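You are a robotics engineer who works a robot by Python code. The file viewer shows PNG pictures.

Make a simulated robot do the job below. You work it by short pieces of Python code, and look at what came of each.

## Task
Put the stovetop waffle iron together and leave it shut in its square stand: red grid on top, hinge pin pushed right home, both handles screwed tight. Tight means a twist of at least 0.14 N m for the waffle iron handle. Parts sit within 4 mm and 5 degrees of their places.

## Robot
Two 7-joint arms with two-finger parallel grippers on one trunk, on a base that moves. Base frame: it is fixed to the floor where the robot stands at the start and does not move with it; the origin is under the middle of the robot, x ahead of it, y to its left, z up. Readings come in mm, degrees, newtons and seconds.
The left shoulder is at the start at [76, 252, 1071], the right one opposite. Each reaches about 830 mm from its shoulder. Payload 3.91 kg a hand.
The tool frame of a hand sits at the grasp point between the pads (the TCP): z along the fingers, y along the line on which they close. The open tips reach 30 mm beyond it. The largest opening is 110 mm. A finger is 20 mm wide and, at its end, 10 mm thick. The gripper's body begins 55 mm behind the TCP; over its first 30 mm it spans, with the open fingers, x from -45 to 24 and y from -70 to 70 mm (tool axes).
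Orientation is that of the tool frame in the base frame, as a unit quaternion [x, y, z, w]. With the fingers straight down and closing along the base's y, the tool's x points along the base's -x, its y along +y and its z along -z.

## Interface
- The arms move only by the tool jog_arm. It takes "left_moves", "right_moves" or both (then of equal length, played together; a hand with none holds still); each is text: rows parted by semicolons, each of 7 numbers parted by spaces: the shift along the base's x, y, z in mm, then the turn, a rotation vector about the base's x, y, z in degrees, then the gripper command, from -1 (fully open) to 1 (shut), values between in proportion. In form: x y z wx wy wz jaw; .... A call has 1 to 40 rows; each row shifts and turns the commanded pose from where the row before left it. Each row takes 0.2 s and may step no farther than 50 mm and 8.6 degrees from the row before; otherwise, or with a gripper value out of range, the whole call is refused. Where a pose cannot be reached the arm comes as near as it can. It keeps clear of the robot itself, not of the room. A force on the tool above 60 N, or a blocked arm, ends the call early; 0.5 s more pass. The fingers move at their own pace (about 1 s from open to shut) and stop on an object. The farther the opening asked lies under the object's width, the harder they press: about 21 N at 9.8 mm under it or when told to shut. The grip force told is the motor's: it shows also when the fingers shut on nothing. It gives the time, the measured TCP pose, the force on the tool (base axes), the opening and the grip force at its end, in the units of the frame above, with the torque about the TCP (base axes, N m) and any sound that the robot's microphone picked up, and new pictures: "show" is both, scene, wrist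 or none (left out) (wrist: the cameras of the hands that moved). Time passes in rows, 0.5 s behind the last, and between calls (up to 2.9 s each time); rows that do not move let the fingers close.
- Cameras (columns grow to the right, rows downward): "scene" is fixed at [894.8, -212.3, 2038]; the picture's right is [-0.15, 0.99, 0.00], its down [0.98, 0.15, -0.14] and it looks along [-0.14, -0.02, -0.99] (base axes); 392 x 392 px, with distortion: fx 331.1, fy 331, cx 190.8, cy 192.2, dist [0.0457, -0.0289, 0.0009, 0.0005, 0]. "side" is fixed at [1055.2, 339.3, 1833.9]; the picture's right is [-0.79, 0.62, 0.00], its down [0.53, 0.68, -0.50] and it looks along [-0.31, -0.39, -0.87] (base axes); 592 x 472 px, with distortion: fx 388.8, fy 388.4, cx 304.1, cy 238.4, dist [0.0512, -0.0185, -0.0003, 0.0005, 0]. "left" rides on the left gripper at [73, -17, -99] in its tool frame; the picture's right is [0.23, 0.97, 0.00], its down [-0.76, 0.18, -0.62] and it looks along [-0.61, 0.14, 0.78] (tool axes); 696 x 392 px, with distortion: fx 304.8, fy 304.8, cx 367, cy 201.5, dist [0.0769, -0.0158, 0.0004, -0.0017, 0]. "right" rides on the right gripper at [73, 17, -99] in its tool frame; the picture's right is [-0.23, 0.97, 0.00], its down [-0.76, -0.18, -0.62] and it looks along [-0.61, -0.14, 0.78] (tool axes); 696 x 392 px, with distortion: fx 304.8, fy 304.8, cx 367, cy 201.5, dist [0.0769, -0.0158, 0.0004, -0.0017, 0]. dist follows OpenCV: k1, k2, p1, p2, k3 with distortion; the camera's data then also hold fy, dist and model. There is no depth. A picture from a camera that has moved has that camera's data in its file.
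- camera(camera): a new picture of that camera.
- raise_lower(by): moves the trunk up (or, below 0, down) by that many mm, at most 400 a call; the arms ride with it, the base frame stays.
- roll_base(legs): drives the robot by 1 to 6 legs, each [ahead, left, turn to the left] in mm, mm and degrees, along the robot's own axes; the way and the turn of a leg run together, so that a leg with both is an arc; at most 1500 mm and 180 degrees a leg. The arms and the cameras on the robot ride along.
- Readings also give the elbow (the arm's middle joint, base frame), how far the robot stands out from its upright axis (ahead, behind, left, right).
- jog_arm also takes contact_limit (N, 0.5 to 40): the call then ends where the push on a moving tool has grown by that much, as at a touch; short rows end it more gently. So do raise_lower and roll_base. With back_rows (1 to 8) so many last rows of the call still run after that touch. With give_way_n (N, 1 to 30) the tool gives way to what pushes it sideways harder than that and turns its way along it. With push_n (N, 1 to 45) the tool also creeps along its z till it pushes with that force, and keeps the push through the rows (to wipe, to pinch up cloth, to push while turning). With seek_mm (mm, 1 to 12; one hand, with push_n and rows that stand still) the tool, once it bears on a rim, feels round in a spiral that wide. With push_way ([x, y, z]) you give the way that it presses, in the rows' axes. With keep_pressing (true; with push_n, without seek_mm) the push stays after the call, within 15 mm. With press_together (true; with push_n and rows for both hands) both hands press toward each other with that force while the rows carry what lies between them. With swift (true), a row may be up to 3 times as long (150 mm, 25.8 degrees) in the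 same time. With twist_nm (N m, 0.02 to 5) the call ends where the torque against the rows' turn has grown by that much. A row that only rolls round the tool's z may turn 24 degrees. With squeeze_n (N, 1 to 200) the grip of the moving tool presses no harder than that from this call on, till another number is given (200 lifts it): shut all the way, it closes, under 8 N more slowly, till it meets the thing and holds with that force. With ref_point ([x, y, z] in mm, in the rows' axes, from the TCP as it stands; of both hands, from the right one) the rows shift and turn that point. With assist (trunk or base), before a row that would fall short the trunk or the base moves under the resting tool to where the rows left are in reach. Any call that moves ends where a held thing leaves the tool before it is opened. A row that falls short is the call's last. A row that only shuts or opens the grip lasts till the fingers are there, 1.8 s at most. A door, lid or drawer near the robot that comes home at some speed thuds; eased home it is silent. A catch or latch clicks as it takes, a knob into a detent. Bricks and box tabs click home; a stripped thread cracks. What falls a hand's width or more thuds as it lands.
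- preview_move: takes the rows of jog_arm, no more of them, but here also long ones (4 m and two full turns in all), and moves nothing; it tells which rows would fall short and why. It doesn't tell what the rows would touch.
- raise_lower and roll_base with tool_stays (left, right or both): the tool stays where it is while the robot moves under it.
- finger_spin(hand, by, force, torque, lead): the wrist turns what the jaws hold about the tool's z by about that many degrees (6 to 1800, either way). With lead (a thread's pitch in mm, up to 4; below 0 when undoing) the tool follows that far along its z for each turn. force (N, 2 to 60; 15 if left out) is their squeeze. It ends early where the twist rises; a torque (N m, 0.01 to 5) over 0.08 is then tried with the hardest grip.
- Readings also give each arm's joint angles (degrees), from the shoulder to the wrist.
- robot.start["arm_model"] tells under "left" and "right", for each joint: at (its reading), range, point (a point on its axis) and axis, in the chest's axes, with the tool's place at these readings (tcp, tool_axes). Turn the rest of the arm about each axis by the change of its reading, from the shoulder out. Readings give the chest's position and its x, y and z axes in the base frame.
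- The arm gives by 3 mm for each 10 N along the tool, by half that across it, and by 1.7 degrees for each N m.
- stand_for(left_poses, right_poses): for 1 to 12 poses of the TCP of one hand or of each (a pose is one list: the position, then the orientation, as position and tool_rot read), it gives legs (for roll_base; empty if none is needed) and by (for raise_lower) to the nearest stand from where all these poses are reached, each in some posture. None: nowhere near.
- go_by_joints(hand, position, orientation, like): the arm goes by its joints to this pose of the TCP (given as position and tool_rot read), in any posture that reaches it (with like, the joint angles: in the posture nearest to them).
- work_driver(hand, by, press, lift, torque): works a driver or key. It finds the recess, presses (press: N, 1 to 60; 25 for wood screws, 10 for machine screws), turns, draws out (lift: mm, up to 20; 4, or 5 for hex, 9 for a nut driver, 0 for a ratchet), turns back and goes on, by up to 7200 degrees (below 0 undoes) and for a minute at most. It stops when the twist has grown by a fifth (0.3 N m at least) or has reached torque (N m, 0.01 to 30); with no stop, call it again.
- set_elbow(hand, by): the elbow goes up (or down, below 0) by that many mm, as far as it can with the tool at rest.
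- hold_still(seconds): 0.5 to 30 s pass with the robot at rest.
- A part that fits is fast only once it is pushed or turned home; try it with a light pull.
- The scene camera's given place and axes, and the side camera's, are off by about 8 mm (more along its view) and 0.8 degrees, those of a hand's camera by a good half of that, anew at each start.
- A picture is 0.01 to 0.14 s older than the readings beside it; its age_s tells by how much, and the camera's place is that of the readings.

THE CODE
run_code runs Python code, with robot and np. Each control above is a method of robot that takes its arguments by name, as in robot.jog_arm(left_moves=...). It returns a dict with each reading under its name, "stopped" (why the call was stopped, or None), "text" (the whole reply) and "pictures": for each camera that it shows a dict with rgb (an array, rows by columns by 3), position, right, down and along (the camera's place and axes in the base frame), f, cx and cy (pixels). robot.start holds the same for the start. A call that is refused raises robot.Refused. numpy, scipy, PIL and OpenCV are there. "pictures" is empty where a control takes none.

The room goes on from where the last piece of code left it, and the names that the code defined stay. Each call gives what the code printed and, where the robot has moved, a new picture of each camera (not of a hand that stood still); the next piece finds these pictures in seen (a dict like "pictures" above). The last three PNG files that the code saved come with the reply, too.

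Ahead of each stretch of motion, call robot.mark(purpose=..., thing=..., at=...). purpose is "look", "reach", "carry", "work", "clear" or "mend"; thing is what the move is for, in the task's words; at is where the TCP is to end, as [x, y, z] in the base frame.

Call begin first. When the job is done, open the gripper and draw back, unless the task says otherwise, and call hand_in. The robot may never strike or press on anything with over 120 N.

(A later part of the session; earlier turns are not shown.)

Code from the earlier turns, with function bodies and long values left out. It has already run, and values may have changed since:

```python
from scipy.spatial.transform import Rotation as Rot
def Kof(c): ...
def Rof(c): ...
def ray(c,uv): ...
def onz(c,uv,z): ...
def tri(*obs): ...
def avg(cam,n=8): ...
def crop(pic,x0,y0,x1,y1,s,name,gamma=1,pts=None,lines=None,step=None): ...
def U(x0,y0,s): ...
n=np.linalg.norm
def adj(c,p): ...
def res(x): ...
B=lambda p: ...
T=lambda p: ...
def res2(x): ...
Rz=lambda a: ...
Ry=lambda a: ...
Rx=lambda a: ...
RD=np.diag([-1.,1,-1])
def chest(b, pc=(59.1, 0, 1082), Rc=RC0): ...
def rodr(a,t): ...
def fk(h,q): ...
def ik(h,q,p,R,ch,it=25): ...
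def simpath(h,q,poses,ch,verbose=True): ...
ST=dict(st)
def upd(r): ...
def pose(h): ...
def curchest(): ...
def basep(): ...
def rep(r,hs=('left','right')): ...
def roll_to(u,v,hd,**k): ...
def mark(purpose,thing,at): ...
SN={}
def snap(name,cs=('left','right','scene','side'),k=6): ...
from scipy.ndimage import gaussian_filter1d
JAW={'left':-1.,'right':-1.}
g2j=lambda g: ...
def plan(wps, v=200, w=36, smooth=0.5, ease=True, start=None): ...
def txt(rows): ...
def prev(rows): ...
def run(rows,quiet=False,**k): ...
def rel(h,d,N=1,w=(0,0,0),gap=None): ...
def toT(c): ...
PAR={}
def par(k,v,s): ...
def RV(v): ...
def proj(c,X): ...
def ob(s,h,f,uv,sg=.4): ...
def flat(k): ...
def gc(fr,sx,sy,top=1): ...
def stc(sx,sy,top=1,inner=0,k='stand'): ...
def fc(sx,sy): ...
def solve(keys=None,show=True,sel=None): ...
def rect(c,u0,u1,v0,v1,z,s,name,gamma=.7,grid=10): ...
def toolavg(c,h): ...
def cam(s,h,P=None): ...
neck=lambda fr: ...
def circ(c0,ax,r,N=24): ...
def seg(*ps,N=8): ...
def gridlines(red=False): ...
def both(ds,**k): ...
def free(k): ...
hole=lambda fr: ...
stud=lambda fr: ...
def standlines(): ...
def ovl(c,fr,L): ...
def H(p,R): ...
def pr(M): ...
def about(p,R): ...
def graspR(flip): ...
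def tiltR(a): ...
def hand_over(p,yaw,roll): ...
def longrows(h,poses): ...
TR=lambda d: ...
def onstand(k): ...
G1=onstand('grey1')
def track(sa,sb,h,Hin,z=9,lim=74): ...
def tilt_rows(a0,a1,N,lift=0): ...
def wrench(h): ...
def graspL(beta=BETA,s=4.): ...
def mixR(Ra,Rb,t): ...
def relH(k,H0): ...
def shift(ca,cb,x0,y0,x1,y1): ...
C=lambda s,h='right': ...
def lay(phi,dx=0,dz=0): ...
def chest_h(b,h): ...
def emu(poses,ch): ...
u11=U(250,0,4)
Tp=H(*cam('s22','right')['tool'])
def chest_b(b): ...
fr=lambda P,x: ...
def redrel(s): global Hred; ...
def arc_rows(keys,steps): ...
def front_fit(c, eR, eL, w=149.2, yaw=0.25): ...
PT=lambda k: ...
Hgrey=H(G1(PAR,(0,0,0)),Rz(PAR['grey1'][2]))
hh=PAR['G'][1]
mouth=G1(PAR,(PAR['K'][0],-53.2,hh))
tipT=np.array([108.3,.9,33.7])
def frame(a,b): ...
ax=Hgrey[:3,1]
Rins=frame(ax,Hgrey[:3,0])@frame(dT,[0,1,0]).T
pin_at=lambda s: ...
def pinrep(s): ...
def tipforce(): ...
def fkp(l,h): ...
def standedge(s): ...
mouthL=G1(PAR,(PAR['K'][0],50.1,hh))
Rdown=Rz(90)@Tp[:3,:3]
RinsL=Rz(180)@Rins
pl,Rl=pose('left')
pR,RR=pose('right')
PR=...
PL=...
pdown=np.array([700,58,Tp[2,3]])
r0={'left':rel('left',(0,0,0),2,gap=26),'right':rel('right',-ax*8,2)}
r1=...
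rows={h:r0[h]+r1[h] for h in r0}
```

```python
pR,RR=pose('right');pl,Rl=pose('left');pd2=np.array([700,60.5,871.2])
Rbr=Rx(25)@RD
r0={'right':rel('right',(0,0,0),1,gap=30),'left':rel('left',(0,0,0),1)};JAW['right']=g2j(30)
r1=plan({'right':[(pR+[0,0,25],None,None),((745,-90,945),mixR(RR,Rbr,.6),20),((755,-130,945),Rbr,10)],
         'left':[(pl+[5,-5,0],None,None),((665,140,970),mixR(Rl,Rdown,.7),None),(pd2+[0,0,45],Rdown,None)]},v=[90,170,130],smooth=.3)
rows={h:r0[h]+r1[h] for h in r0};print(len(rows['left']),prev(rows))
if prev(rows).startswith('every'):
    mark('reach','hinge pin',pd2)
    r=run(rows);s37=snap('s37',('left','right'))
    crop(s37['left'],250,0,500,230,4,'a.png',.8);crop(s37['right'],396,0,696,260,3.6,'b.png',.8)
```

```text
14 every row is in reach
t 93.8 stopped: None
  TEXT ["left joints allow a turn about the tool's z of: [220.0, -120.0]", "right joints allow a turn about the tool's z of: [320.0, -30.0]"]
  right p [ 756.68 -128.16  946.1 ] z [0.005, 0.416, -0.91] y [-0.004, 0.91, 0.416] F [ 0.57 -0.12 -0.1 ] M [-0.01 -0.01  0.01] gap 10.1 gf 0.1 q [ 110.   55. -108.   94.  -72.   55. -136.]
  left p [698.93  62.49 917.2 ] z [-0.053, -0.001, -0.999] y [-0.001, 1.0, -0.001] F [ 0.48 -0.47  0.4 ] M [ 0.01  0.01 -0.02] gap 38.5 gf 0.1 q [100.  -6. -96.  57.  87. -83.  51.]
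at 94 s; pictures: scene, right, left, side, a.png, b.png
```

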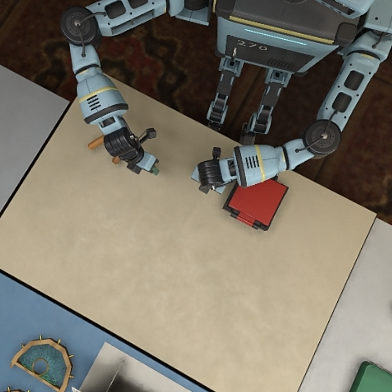

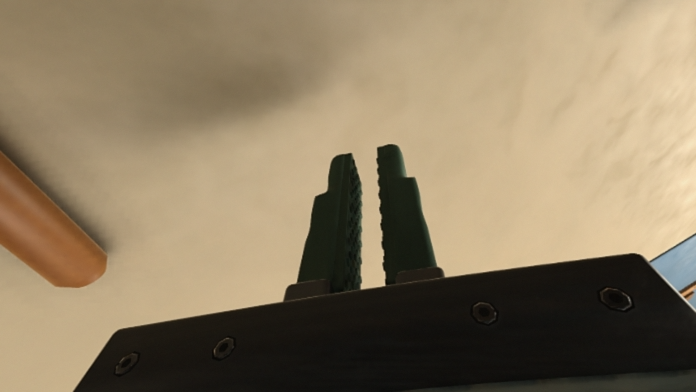

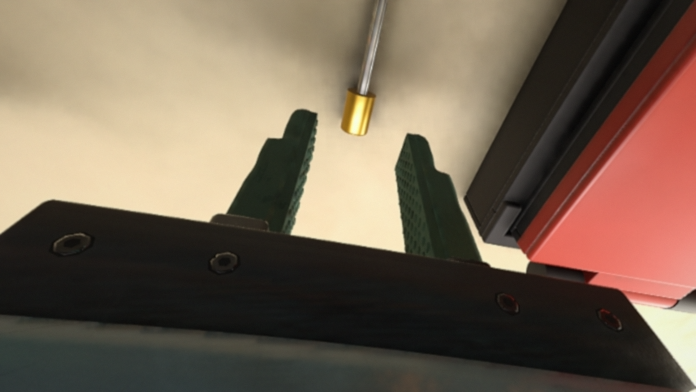

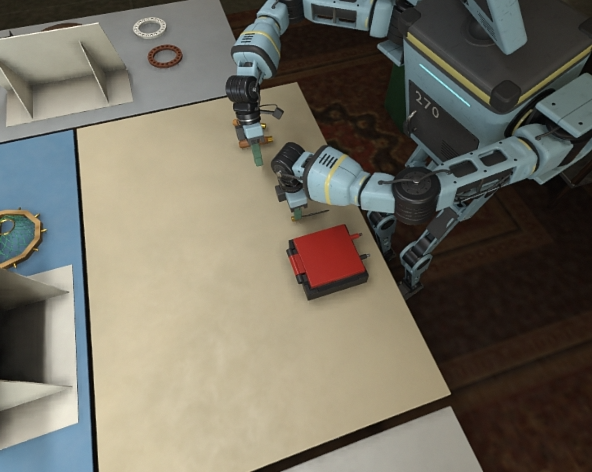

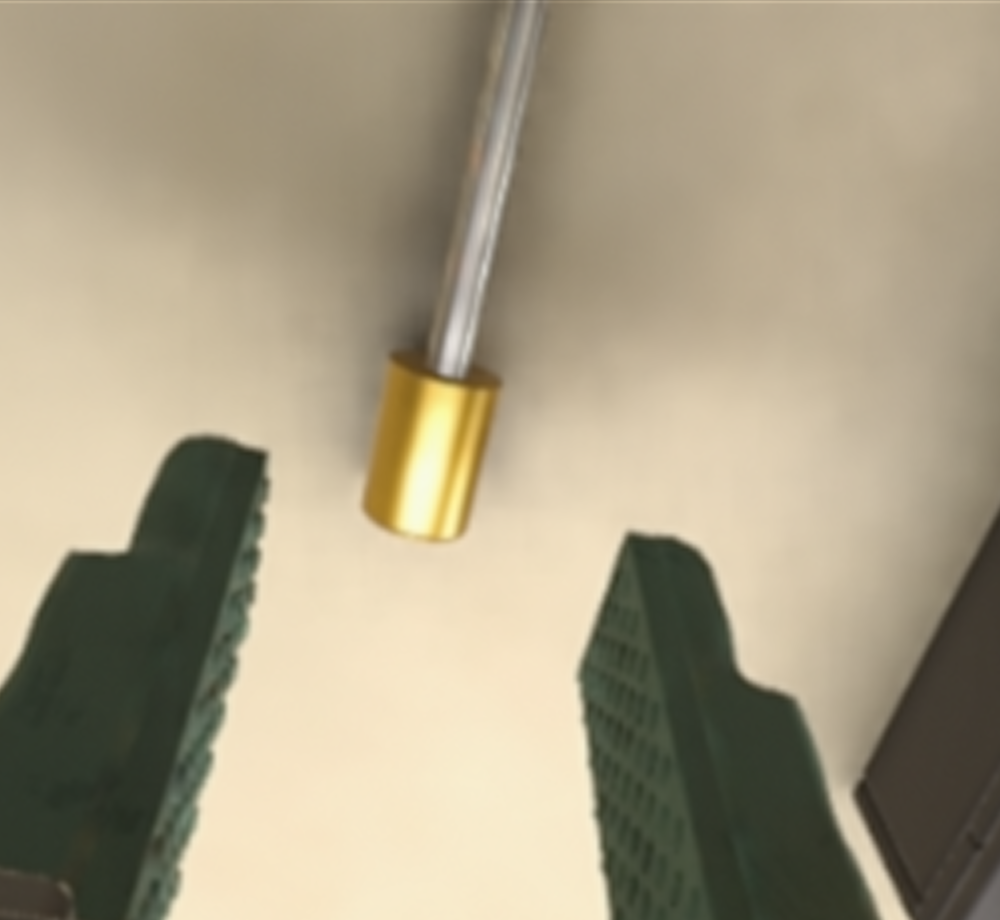

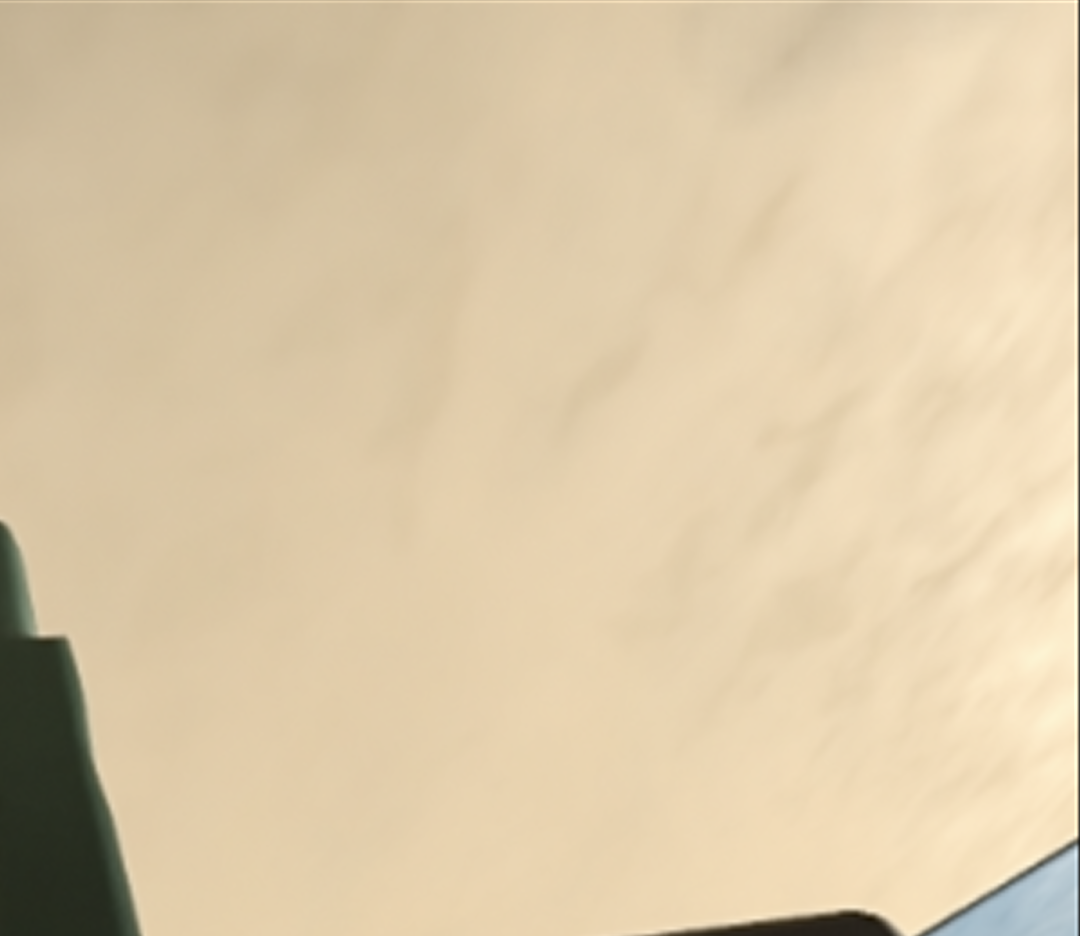

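```python
c=cam('s37','left');p,R=c['tool']
for xy in[(630,532),(700,548),(737,678),(795,699),(130,552),(70,552)]:
    o,d=ray(c,u11(*xy));o=R.T@(o-p);d=R.T@d;print(o+d*(9.1-o[0])/d[0],end=' ')
a=onz(c,u11(446,367),848.6);b_=onz(c,u11(415,520),850);m_=onz(c,u11(523,2),845.5);print('\n',a,b_,m_,p)
Rpk=Ry(-3.3)@RD;print(Rpk[:,0])
ppk=(a+b_)/2-Rpk[:,2]*24.3+[1.5,0,0];d=ppk-p;print(d)
r=run({'left':rel('left',d,9,w=np.degrees(Rot.from_matrix(Rpk@R.T).as_rotvec()),gap=32)},contact_limit=5)
s38=snap('s38',('left',));c=cam('s38','left');print(c['tool'][0],ppk);crop(c,250,0,500,230,4,'a.png',.8,pts=proj(c,np.array([a,b_,m_])))
```

```text
[ 9.1  20.78 29.53] [ 9.1  29.09 29.28] [ 9.1  28.7   2.11] [ 9.1  34.27  0.34] [  9.1  -29.21   2.42] [  9.1  -33.88   0.27] 
 [687.55  61.14 848.6 ] [709.17  61.29 850.  ] [646.6   61.32 845.5 ] [699.88  62.19 917.27]
[-1.    0.   -0.06]
[ -1.42  -0.98 -43.71]
t 96.1 stopped: None
  TEXT ["left joints allow a turn about the tool's z of: [220.0, -120.0]"]
  left p [697.07  60.24 871.9 ] z [0.063, 0.0, -0.998] y [0.005, 1.0, 0.001] F [ 0.85 -0.02  0.3 ] M [0.01 0.   0.03] gap 31.4 gf 0.0 q [  97.   -5. -100.   62.   81.  -74.   56.]
[698.43  60.21 872.19] [698.46  61.21 873.56]
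at 96 s; pictures: scene, left, side, a.png
```

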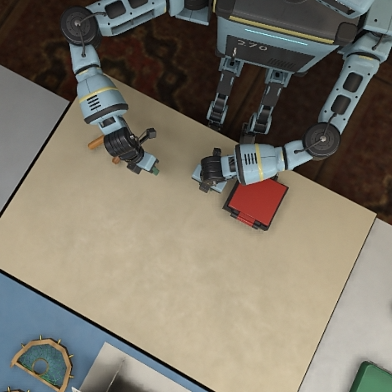

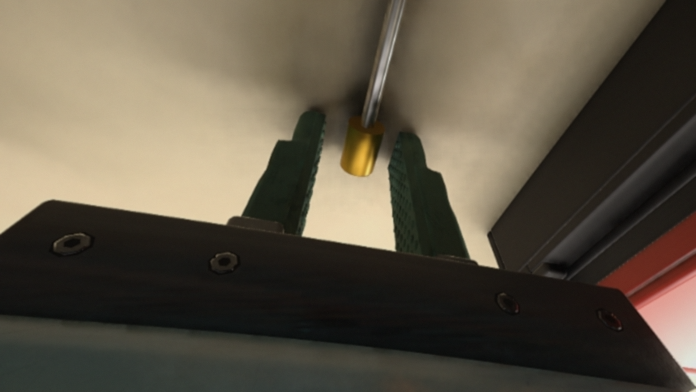

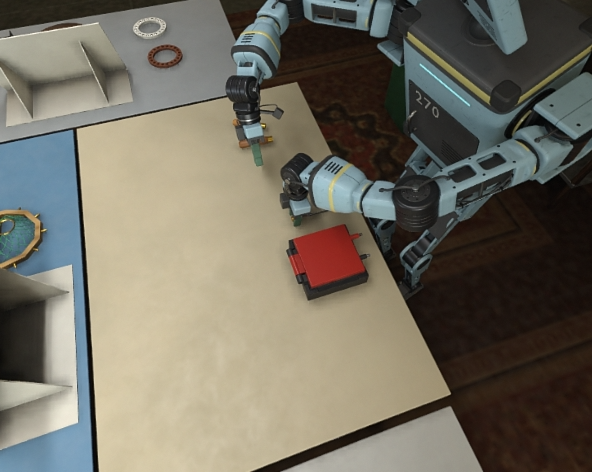

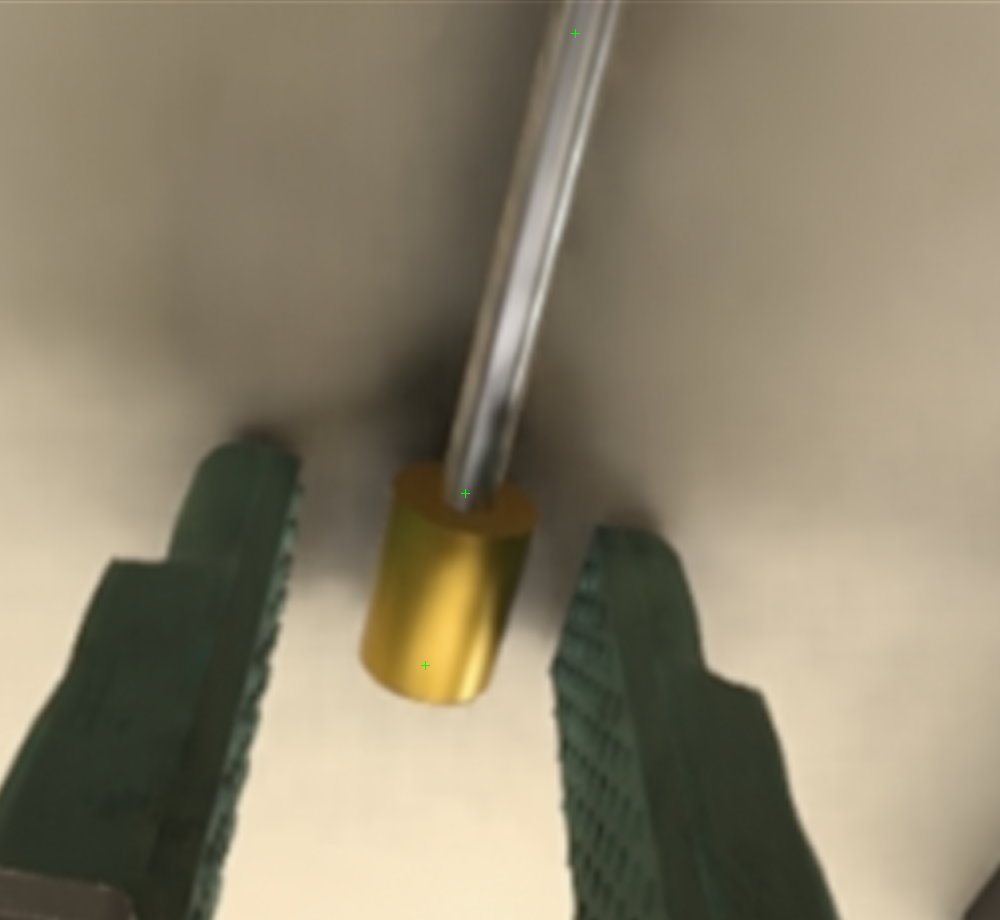

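```python
r=run({'left':rel('left',(0,1,1.8),1)+rel('left',(0,0,0),1,gap=0)});s39=snap('s39',('left',));c=cam('s39','left')
Ti=np.linalg.inv(H(*c['tool']));shoL=(Ti@[687.5,61.1,848.6,1])[:3];tipL=(Ti@[590.3,61.3,842.9,1])[:3];print(shoL,tipL)
shoL[1]=0;tipL[1]=0;dL=(tipL-shoL)/n(tipL-shoL)
RinsL=frame(-ax,-Hgrey[:3,0])@frame(dL,[0,1,0]).T
pinL=lambda s:mouthL-ax*s-RinsL@tipL
pl,Rl=pose('left');pR,RR=pose('right')
# right hand: outer face of the shut fingers toward the cap
brace=lambda gap:mouth-ax*gap+[1,0,-3]-Rbr@np.array([0,10,29.5])
print(brace(0))
rows=plan({'left':[(pl+[0,10,70],None,None),((755,270,975),mixR(Rl,RinsL,.45),None),(pinL(-30)+[0,0,25],mixR(Rl,RinsL,.95),None),(pinL(-8),RinsL,None)],
           'right':[(pR,None,0),((755,-10,945),Rbr,None),(brace(70)+[0,0,15],None,None),(brace(12)+[0,0,6],None,None)]},v=[140,220,180,80],w=38,smooth=.4)
print(len(rows['left']),prev(rows))
if prev(rows).startswith('every') and 13<ST['left_finger_gap']<17:
    mark('carry','hinge pin',pinL(-8))
    r=run(rows);s40=snap('s40',k=10)
    crop(s40['left'],250,0,500,230,4,'a.png',.8);crop(s40['right'],346,0,696,200,3.6,'b.png',.7);crop(s40['side'],275,235,345,325,12,'c.png',.7)
```

```text
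t 96.8 stopped: None
  TEXT ["left joints allow a turn about the tool's z of: [220.0, -120.0]"]
  left p [696.46  61.09 874.  ] z [0.061, -0.002, -0.998] y [0.005, 1.0, -0.001] F [0.09 0.35 0.3 ] M [-0.02 -0.03  0.01] gap 14.8 gf 20.5 q [  97.   -4. -100.   63.   81.  -75.   56.]
[11.71 -0.58 24.14] [109.07  -0.86  23.9 ]
[755.54 159.26 913.7 ]
20 every row is in reach
t 101.3 stopped: None
  TEXT ["left joints allow a turn about the tool's z of: [270.0, -70.0]", "right joints allow a turn about the tool's z of: [310.0, -50.0]"]
  left p [755.43 400.22 917.6 ] z [-0.003, -0.005, -1.0] y [-1.0, -0.004, 0.003] F [-0.62 -0.64 -0.9 ] M [-0.01 -0.03 -0.02] gap 14.8 gf 20.8 q [101.  21. -95.  46.  90. -80. 101.]
  right p [752.58 145.56 918.  ] z [-0.002, 0.425, -0.905] y [-0.0, 0.905, 0.425] F [-0.47 -0.48 -0.1 ] M [-0.01  0.03  0.  ] gap 0.2 gf 15.8 q [ 105.   14. -106.   68.  -75.   50. -118.]
at 101 s; pictures: scene, right, left, side, a.png, b.png, c.png
```

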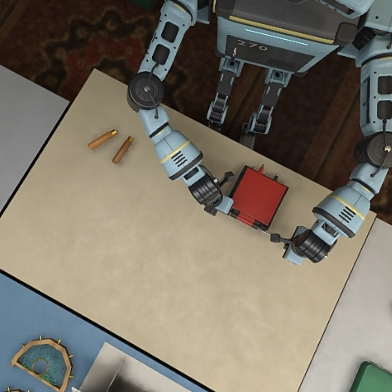

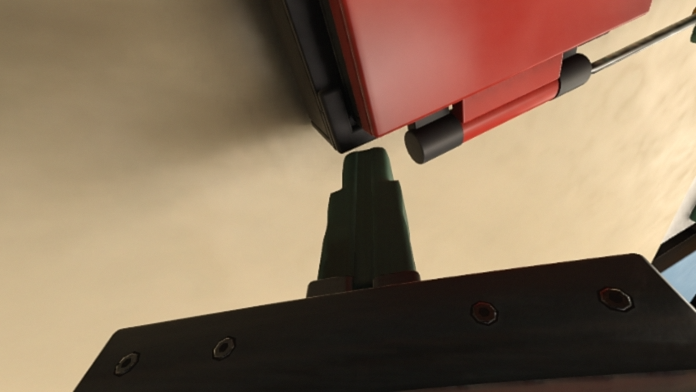

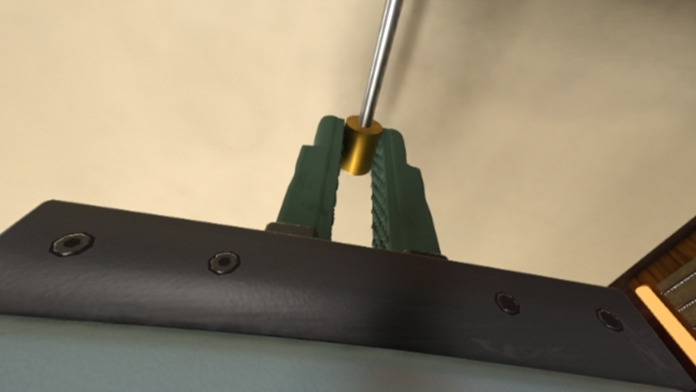

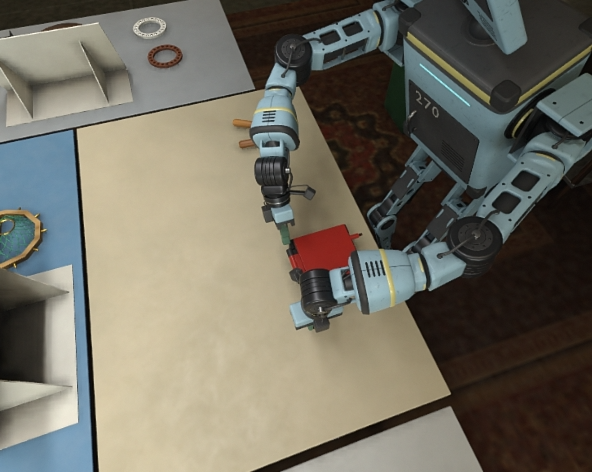

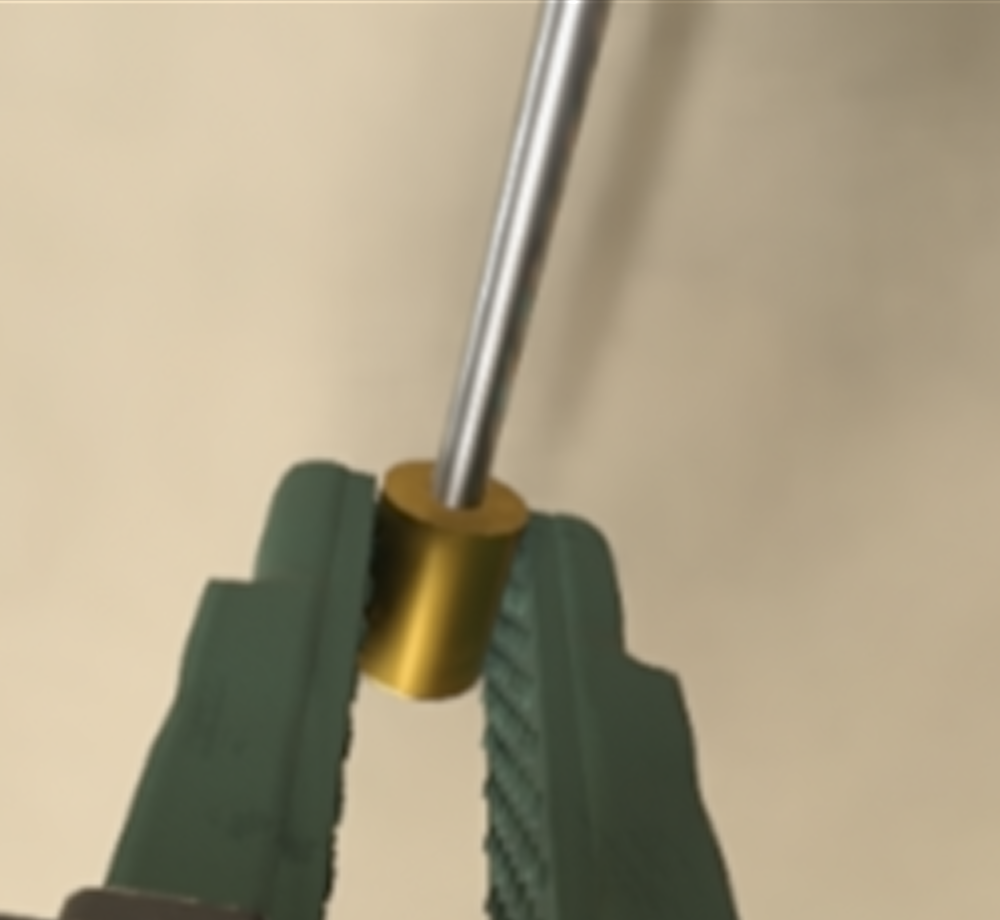

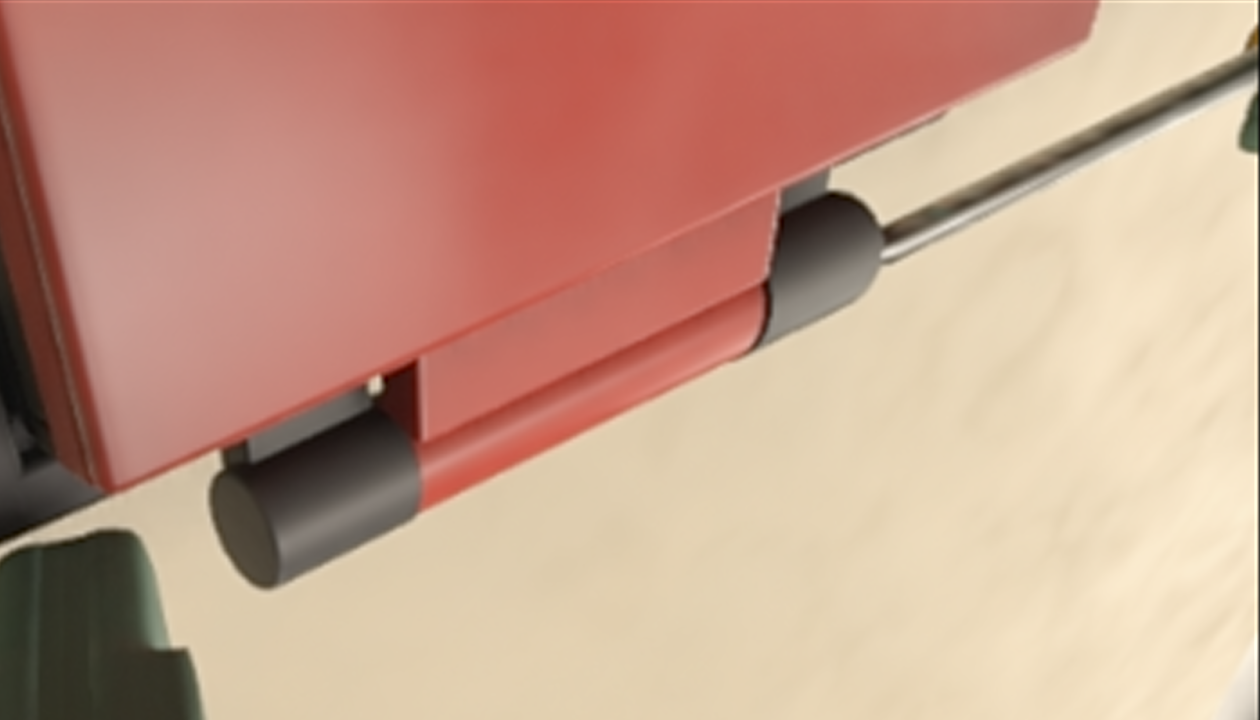

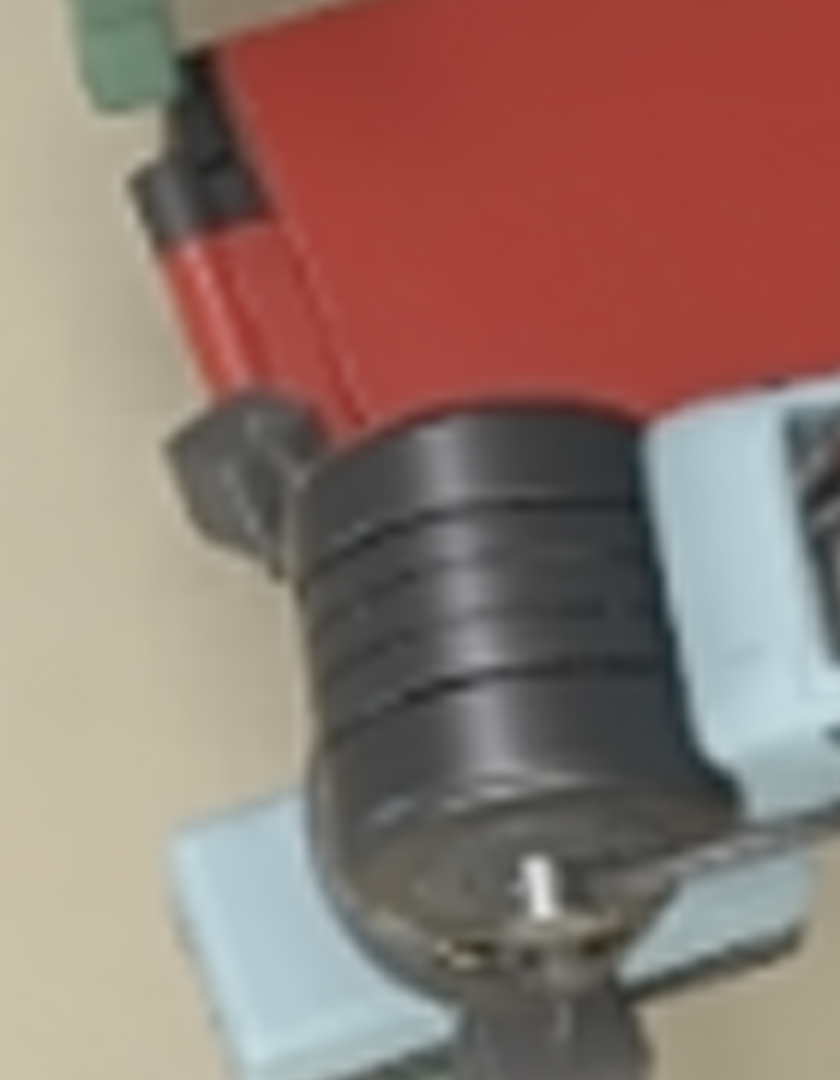

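```python
cr,cl=cam('s40','right'),cam('s40','left');ur=U(346,0,3.6);Gi=np.linalg.inv(Hgrey)
def lat(c,uv,z=None):
    X=onz(c,uv,mouthL[2] if z is None else z);return (Gi@np.r_[X,1])[:2]-[PAR['K'][0],0]
print('cap centre',lat(cr,ur(243,529)),'L knuckle edges',lat(cr,ur(815,196)),lat(cr,ur(830,312)),'red',lat(cr,ur(720,367)),lat(cr,ur(440,504)),'R knuckle',lat(cr,ur(400,524)))
print('pin in R',lat(cr,ur(895,241)),lat(cr,ur(1070,157)),lat(cr,ur(1240,75)))
print('pin in L',lat(cl,u11(457,498)),lat(cl,u11(577,2)))
def pinrepL(s):
    p,R=cam(s,'left')['tool'];G=Hgrey[:3,:3];print('tip',G.T@(p+R@tipL-mouthL),'sho',G.T@(p+R@shoL-mouthL))
pinrepL('s40')
p,R=cl['tool'];print(proj(cl,p+R@shoL),u11(457,498),proj(cl,p+R@(shoL+dL*43)),u11(577,2))
crop(cr,540,0,696,110,8,'b.png',.8,lines=[proj(cr,seg(mouthL,mouthL+ax*100))]+ovl(cr,G1,gridlines()),pts=proj(cr,seg(p+R@shoL,p+R@tipL)))
crop(s40['scene'],225,200,295,255,14,'a.png',.7)
```

```text
cap centre [ -2.78 -51.41] L knuckle edges [-12.43  46.49] [ 7.28 54.63] red [ 7.57 33.02] [  7.82 -19.09] R knuckle [  7.93 -26.18]
pin in R [ 0.52 65.6 ] [  0.47 101.44] [  0.33 138.53]
pin in L [  1.85 155.1 ] [  1.64 111.28]
tip [ 1.99  7.54 -0.48] sho [  2.01 104.91  -1.11]
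[[363.95 123.07]] (364.25, 124.5) [[392.38   2.51]] (394.25, 0.5)
at 101 s; pictures: b.png, a.png
```

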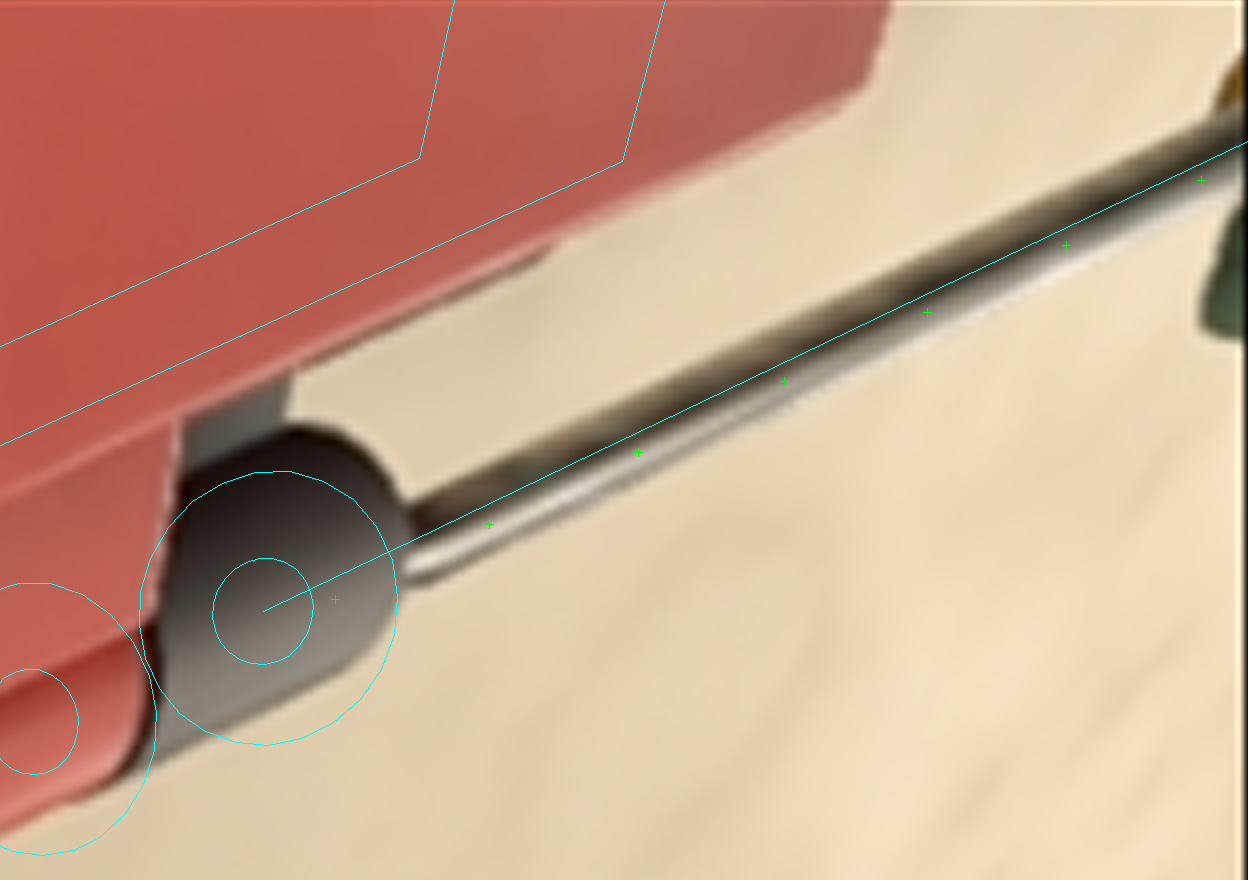

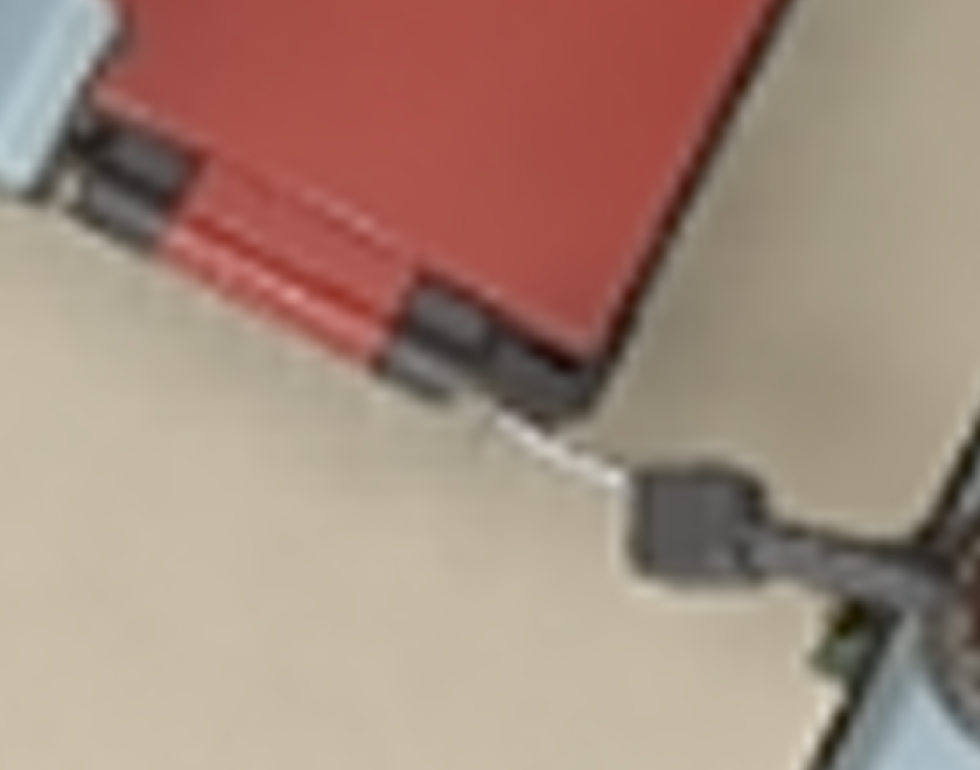

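```python
def pinoff(s,ys=(72,90,110,130)):
    c=cam('s40','right');im=SN[s]['right']['rgbf'].mean(2).astype(np.float32);im0=SN['s40']['right']['rgbf'].mean(2).astype(np.float32);o=[]
    from scipy.ndimage import map_coordinates
    xs=np.arange(-10,8,.1)
    for y in ys:
        e=[]
        for I in(im0,im):
            pf=np.mean([map_coordinates(I,proj(c,np.array([G1(PAR,(PAR['K'][0]+x,y+dy,hh)) for x in xs]))[:,::-1].T,order=1) for dy in(-3,0,3)],0)
            e.append(xs[np.argmin(np.gradient(gaussian_filter1d(pf,4)))])
        o.append(e[1]-e[0]+3.1)
    return np.array(o)
mark('work','hinge pin',pinL(97))
r=run({'left':rel('left',-ax*5+[-3,0,-.2],2)});snap('s41',('left','right'));pinrepL('s41');print(pinoff('s41'))
crop(SN['s41']['right'],540,0,696,110,8,'b.png',.8)
```

```text
t 101.9 stopped: None
  TEXT ["left joints allow a turn about the tool's z of: [270.0, -70.0]"]
  left p [751.89 394.94 917.7 ] z [-0.002, -0.003, -1.0] y [-1.0, -0.004, 0.002] F [ 0.13 -0.06 -1.1 ] M [0. 0. 0.] gap 14.8 gf 21.5 q [101.  22. -95.  48.  90. -80. 103.]
tip [-0.39  1.95 -0.89] sho [-0.4  99.32 -1.44]
[0.  0.  0.1 0.3]
at 102 s; pictures: scene, left, side, b.png
```

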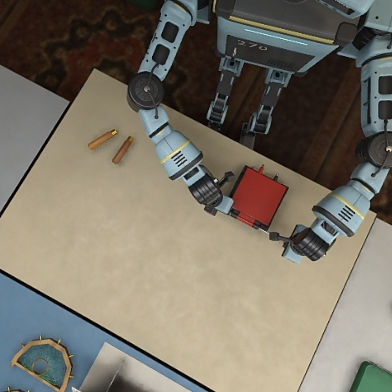

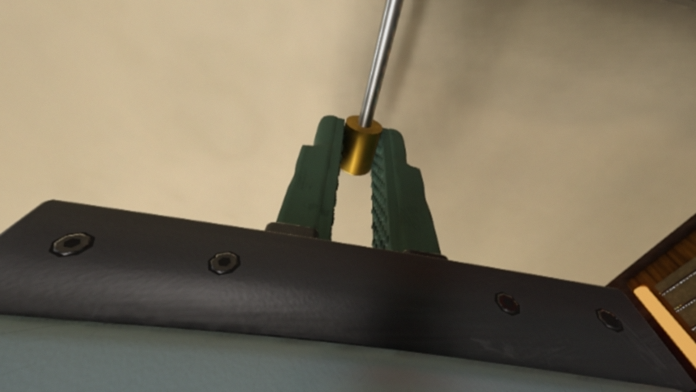

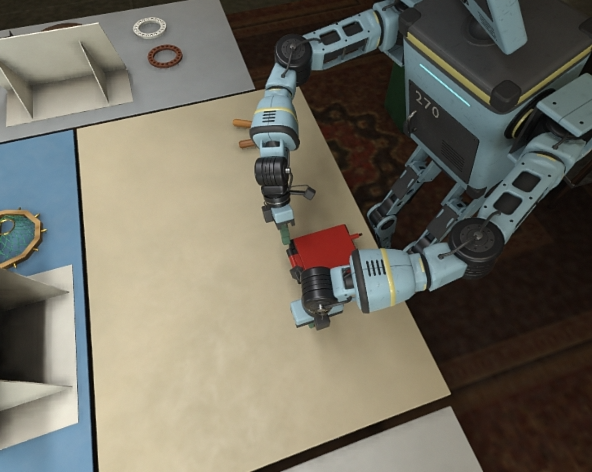

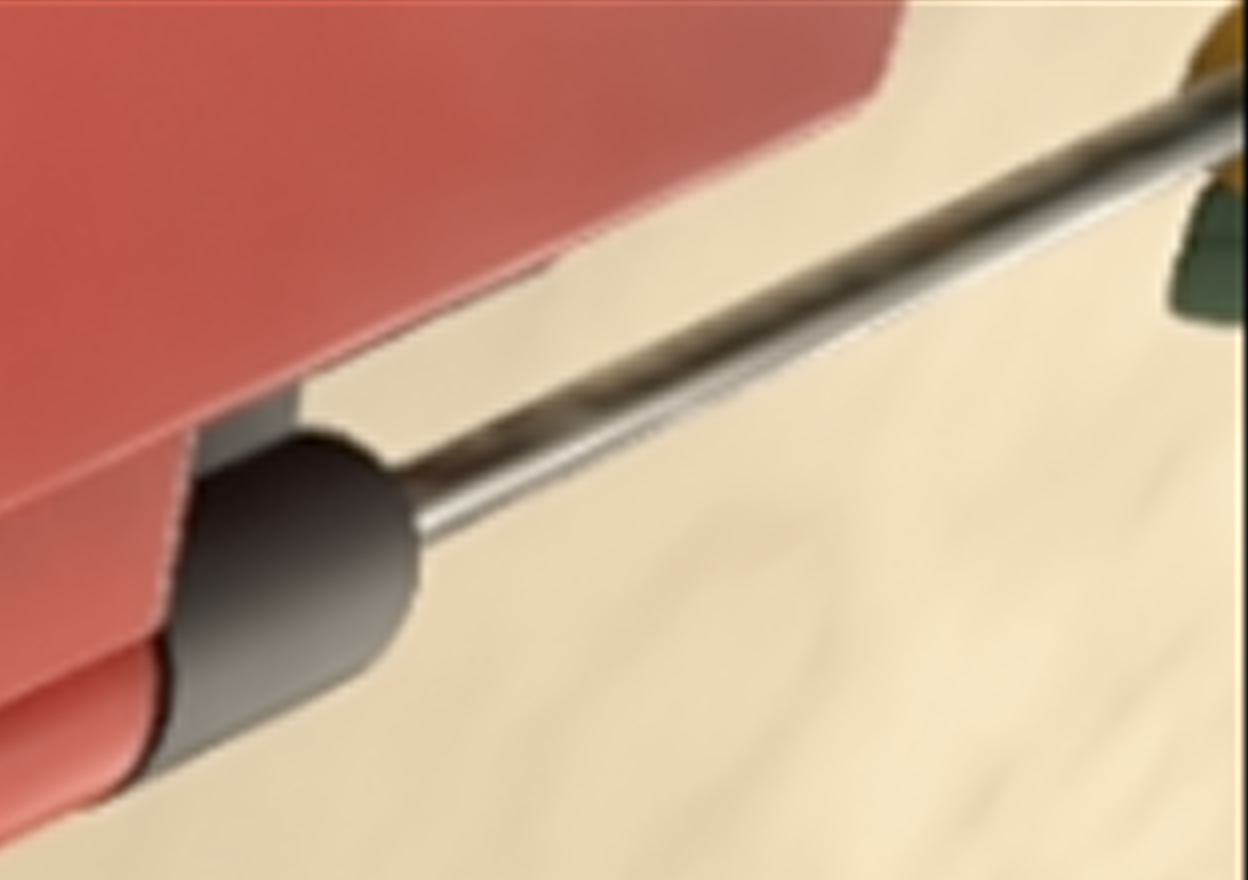

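```python
def tipforceL():
    p,R=pose('left');F=T(ST['left_ft_force']);M=T(ST['left_torque']);rr=(mouthL-p)/1000
    Fu=(rr[0]*F[1]-M[2])/rr[1];Fz=(M[0]+rr[2]*F[1])/rr[1];print('  F',F,'at mouth from torque: Fu %.2f Fz %.2f'%(Fu,Fz))
for i,(L,N,dd) in enumerate([(17,4,(0,0,0)),(22,5,(0,0,0))]):
    r=run({'left':rel('left',-ax*L+dd,N)},contact_limit=4.5);snap('s42',('left','right'));pinrepL('s42');tipforceL()
    if r['stopped'] or n(ST['left_ft_force'])>2.5 or n(ST['left_torque'])>.15: break
```

```text
t 103.1 stopped: None
  TEXT ["left joints allow a turn about the tool's z of: [270.0, -60.0]"]
  left p [753.19 379.91 917.6 ] z [-0.002, -0.003, -1.0] y [-1.0, -0.002, 0.002] F [-0.03 -0.22 -0.4 ] M [ 0.03  0.01 -0.01] gap 14.8 gf 21.3 q [101.  21. -95.  50.  90. -80. 106.]
tip [ -0.65 -13.62  -0.53] sho [-0.6  83.74 -1.1 ]
  F [-0.03 -0.22 -0.4 ] at mouth from torque: Fu -0.10 Fz -0.35
t 104.6 stopped: None
  TEXT ["left joints allow a turn about the tool's z of: [280.0, -60.0]"]
  left p [752.47 355.57 918.  ] z [-0.003, -0.005, -1.0] y [-1.0, -0.004, 0.003] F [ 0.38  0.13 -0.5 ] M [-0.01 -0.    0.  ] gap 14.8 gf 21.1 q [101.  20. -94.  51.  89. -80. 109.]
tip [ -0.76 -37.41  -0.12] sho [-0.76 59.95 -0.82]
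  F [ 0.38  0.13 -0.5 ] at mouth from torque: Fu -0.00 Fz 0.18
at 105 s; pictures: scene, left, side
```

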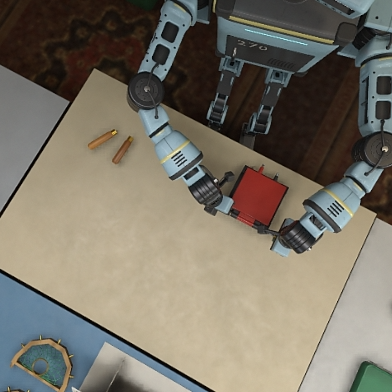

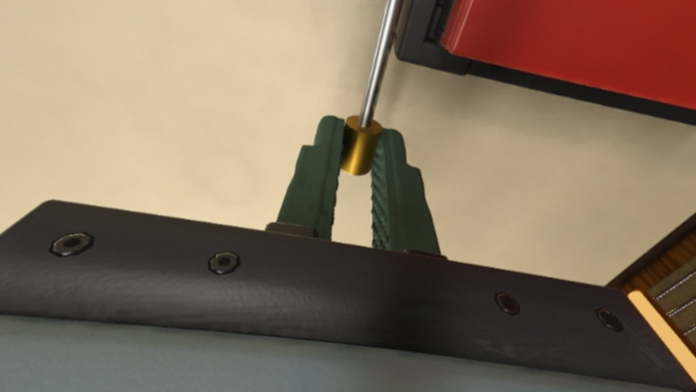

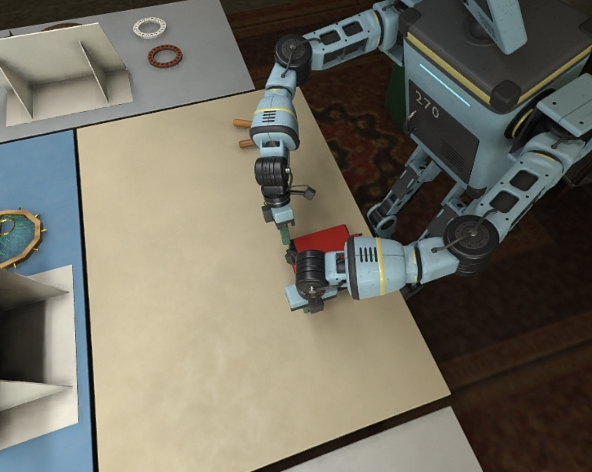

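```python
p,R=cam('s40','right')['tool'];capc=G1(PAR,(PAR['K'][0]-2.7,-51.6,hh))
Rb2=Rx(38)@RD;tg=capc+[4.5,-1.5,4]-Rb2@np.array([0,9.8,29.3]);print(tg,tg-p)
rows={'left':rel('left',-ax*38+[0,0,.3],8),'right':rel('right',tg-p,8,w=np.degrees(Rot.from_matrix(Rb2@R.T).as_rotvec()))}
print(prev({'left':rows['left']+rel('left',-ax*25,1),'right':rows['right']+rel('right',ax*2,1)}))
r=run(rows,contact_limit=5);s43=snap('s43');pinrepL('s43');tipforceL()
crop(s43['left'],280,0,530,200,4.5,'a.png',.6);crop(s43['right'],320,30,696,220,3.3,'b.png',.7);crop(s43['side'],255,170,345,310,7,'c.png',.7)
```

```text
[756.33 155.12 915.25] [ 3.7   9.05 -3.21]
every row is in reach
t 106.7 stopped: None
  TEXT ["left joints allow a turn about the tool's z of: [280.0, -60.0]", "right joints allow a turn about the tool's z of: [340.0, -40.0]"]
  left p [752.1  317.36 917.6 ] z [-0.003, -0.005, -1.0] y [-1.0, -0.002, 0.003] F [-0.3  -0.64 -0.4 ] M [-0.02 -0.02 -0.03] gap 14.8 gf 20.6 q [100.  17. -94.  54.  88. -80. 114.]
  right p [757.04 153.93 915.8 ] z [-0.002, 0.617, -0.787] y [0.007, 0.787, 0.617] F [-0.23  0.34  0.7 ] M [-0.02  0.    0.02] gap 0.2 gf 15.9 q [  99.   18. -100.   70.  -72.   41. -125.]
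tip [ -1.12 -75.32  -0.27] sho [-1.01 22.04 -0.84]
  F [-0.3  -0.64 -0.4 ] at mouth from torque: Fu -0.86 Fz 0.02
at 107 s; pictures: scene, right, left, side, a.png, b.png, c.png
```

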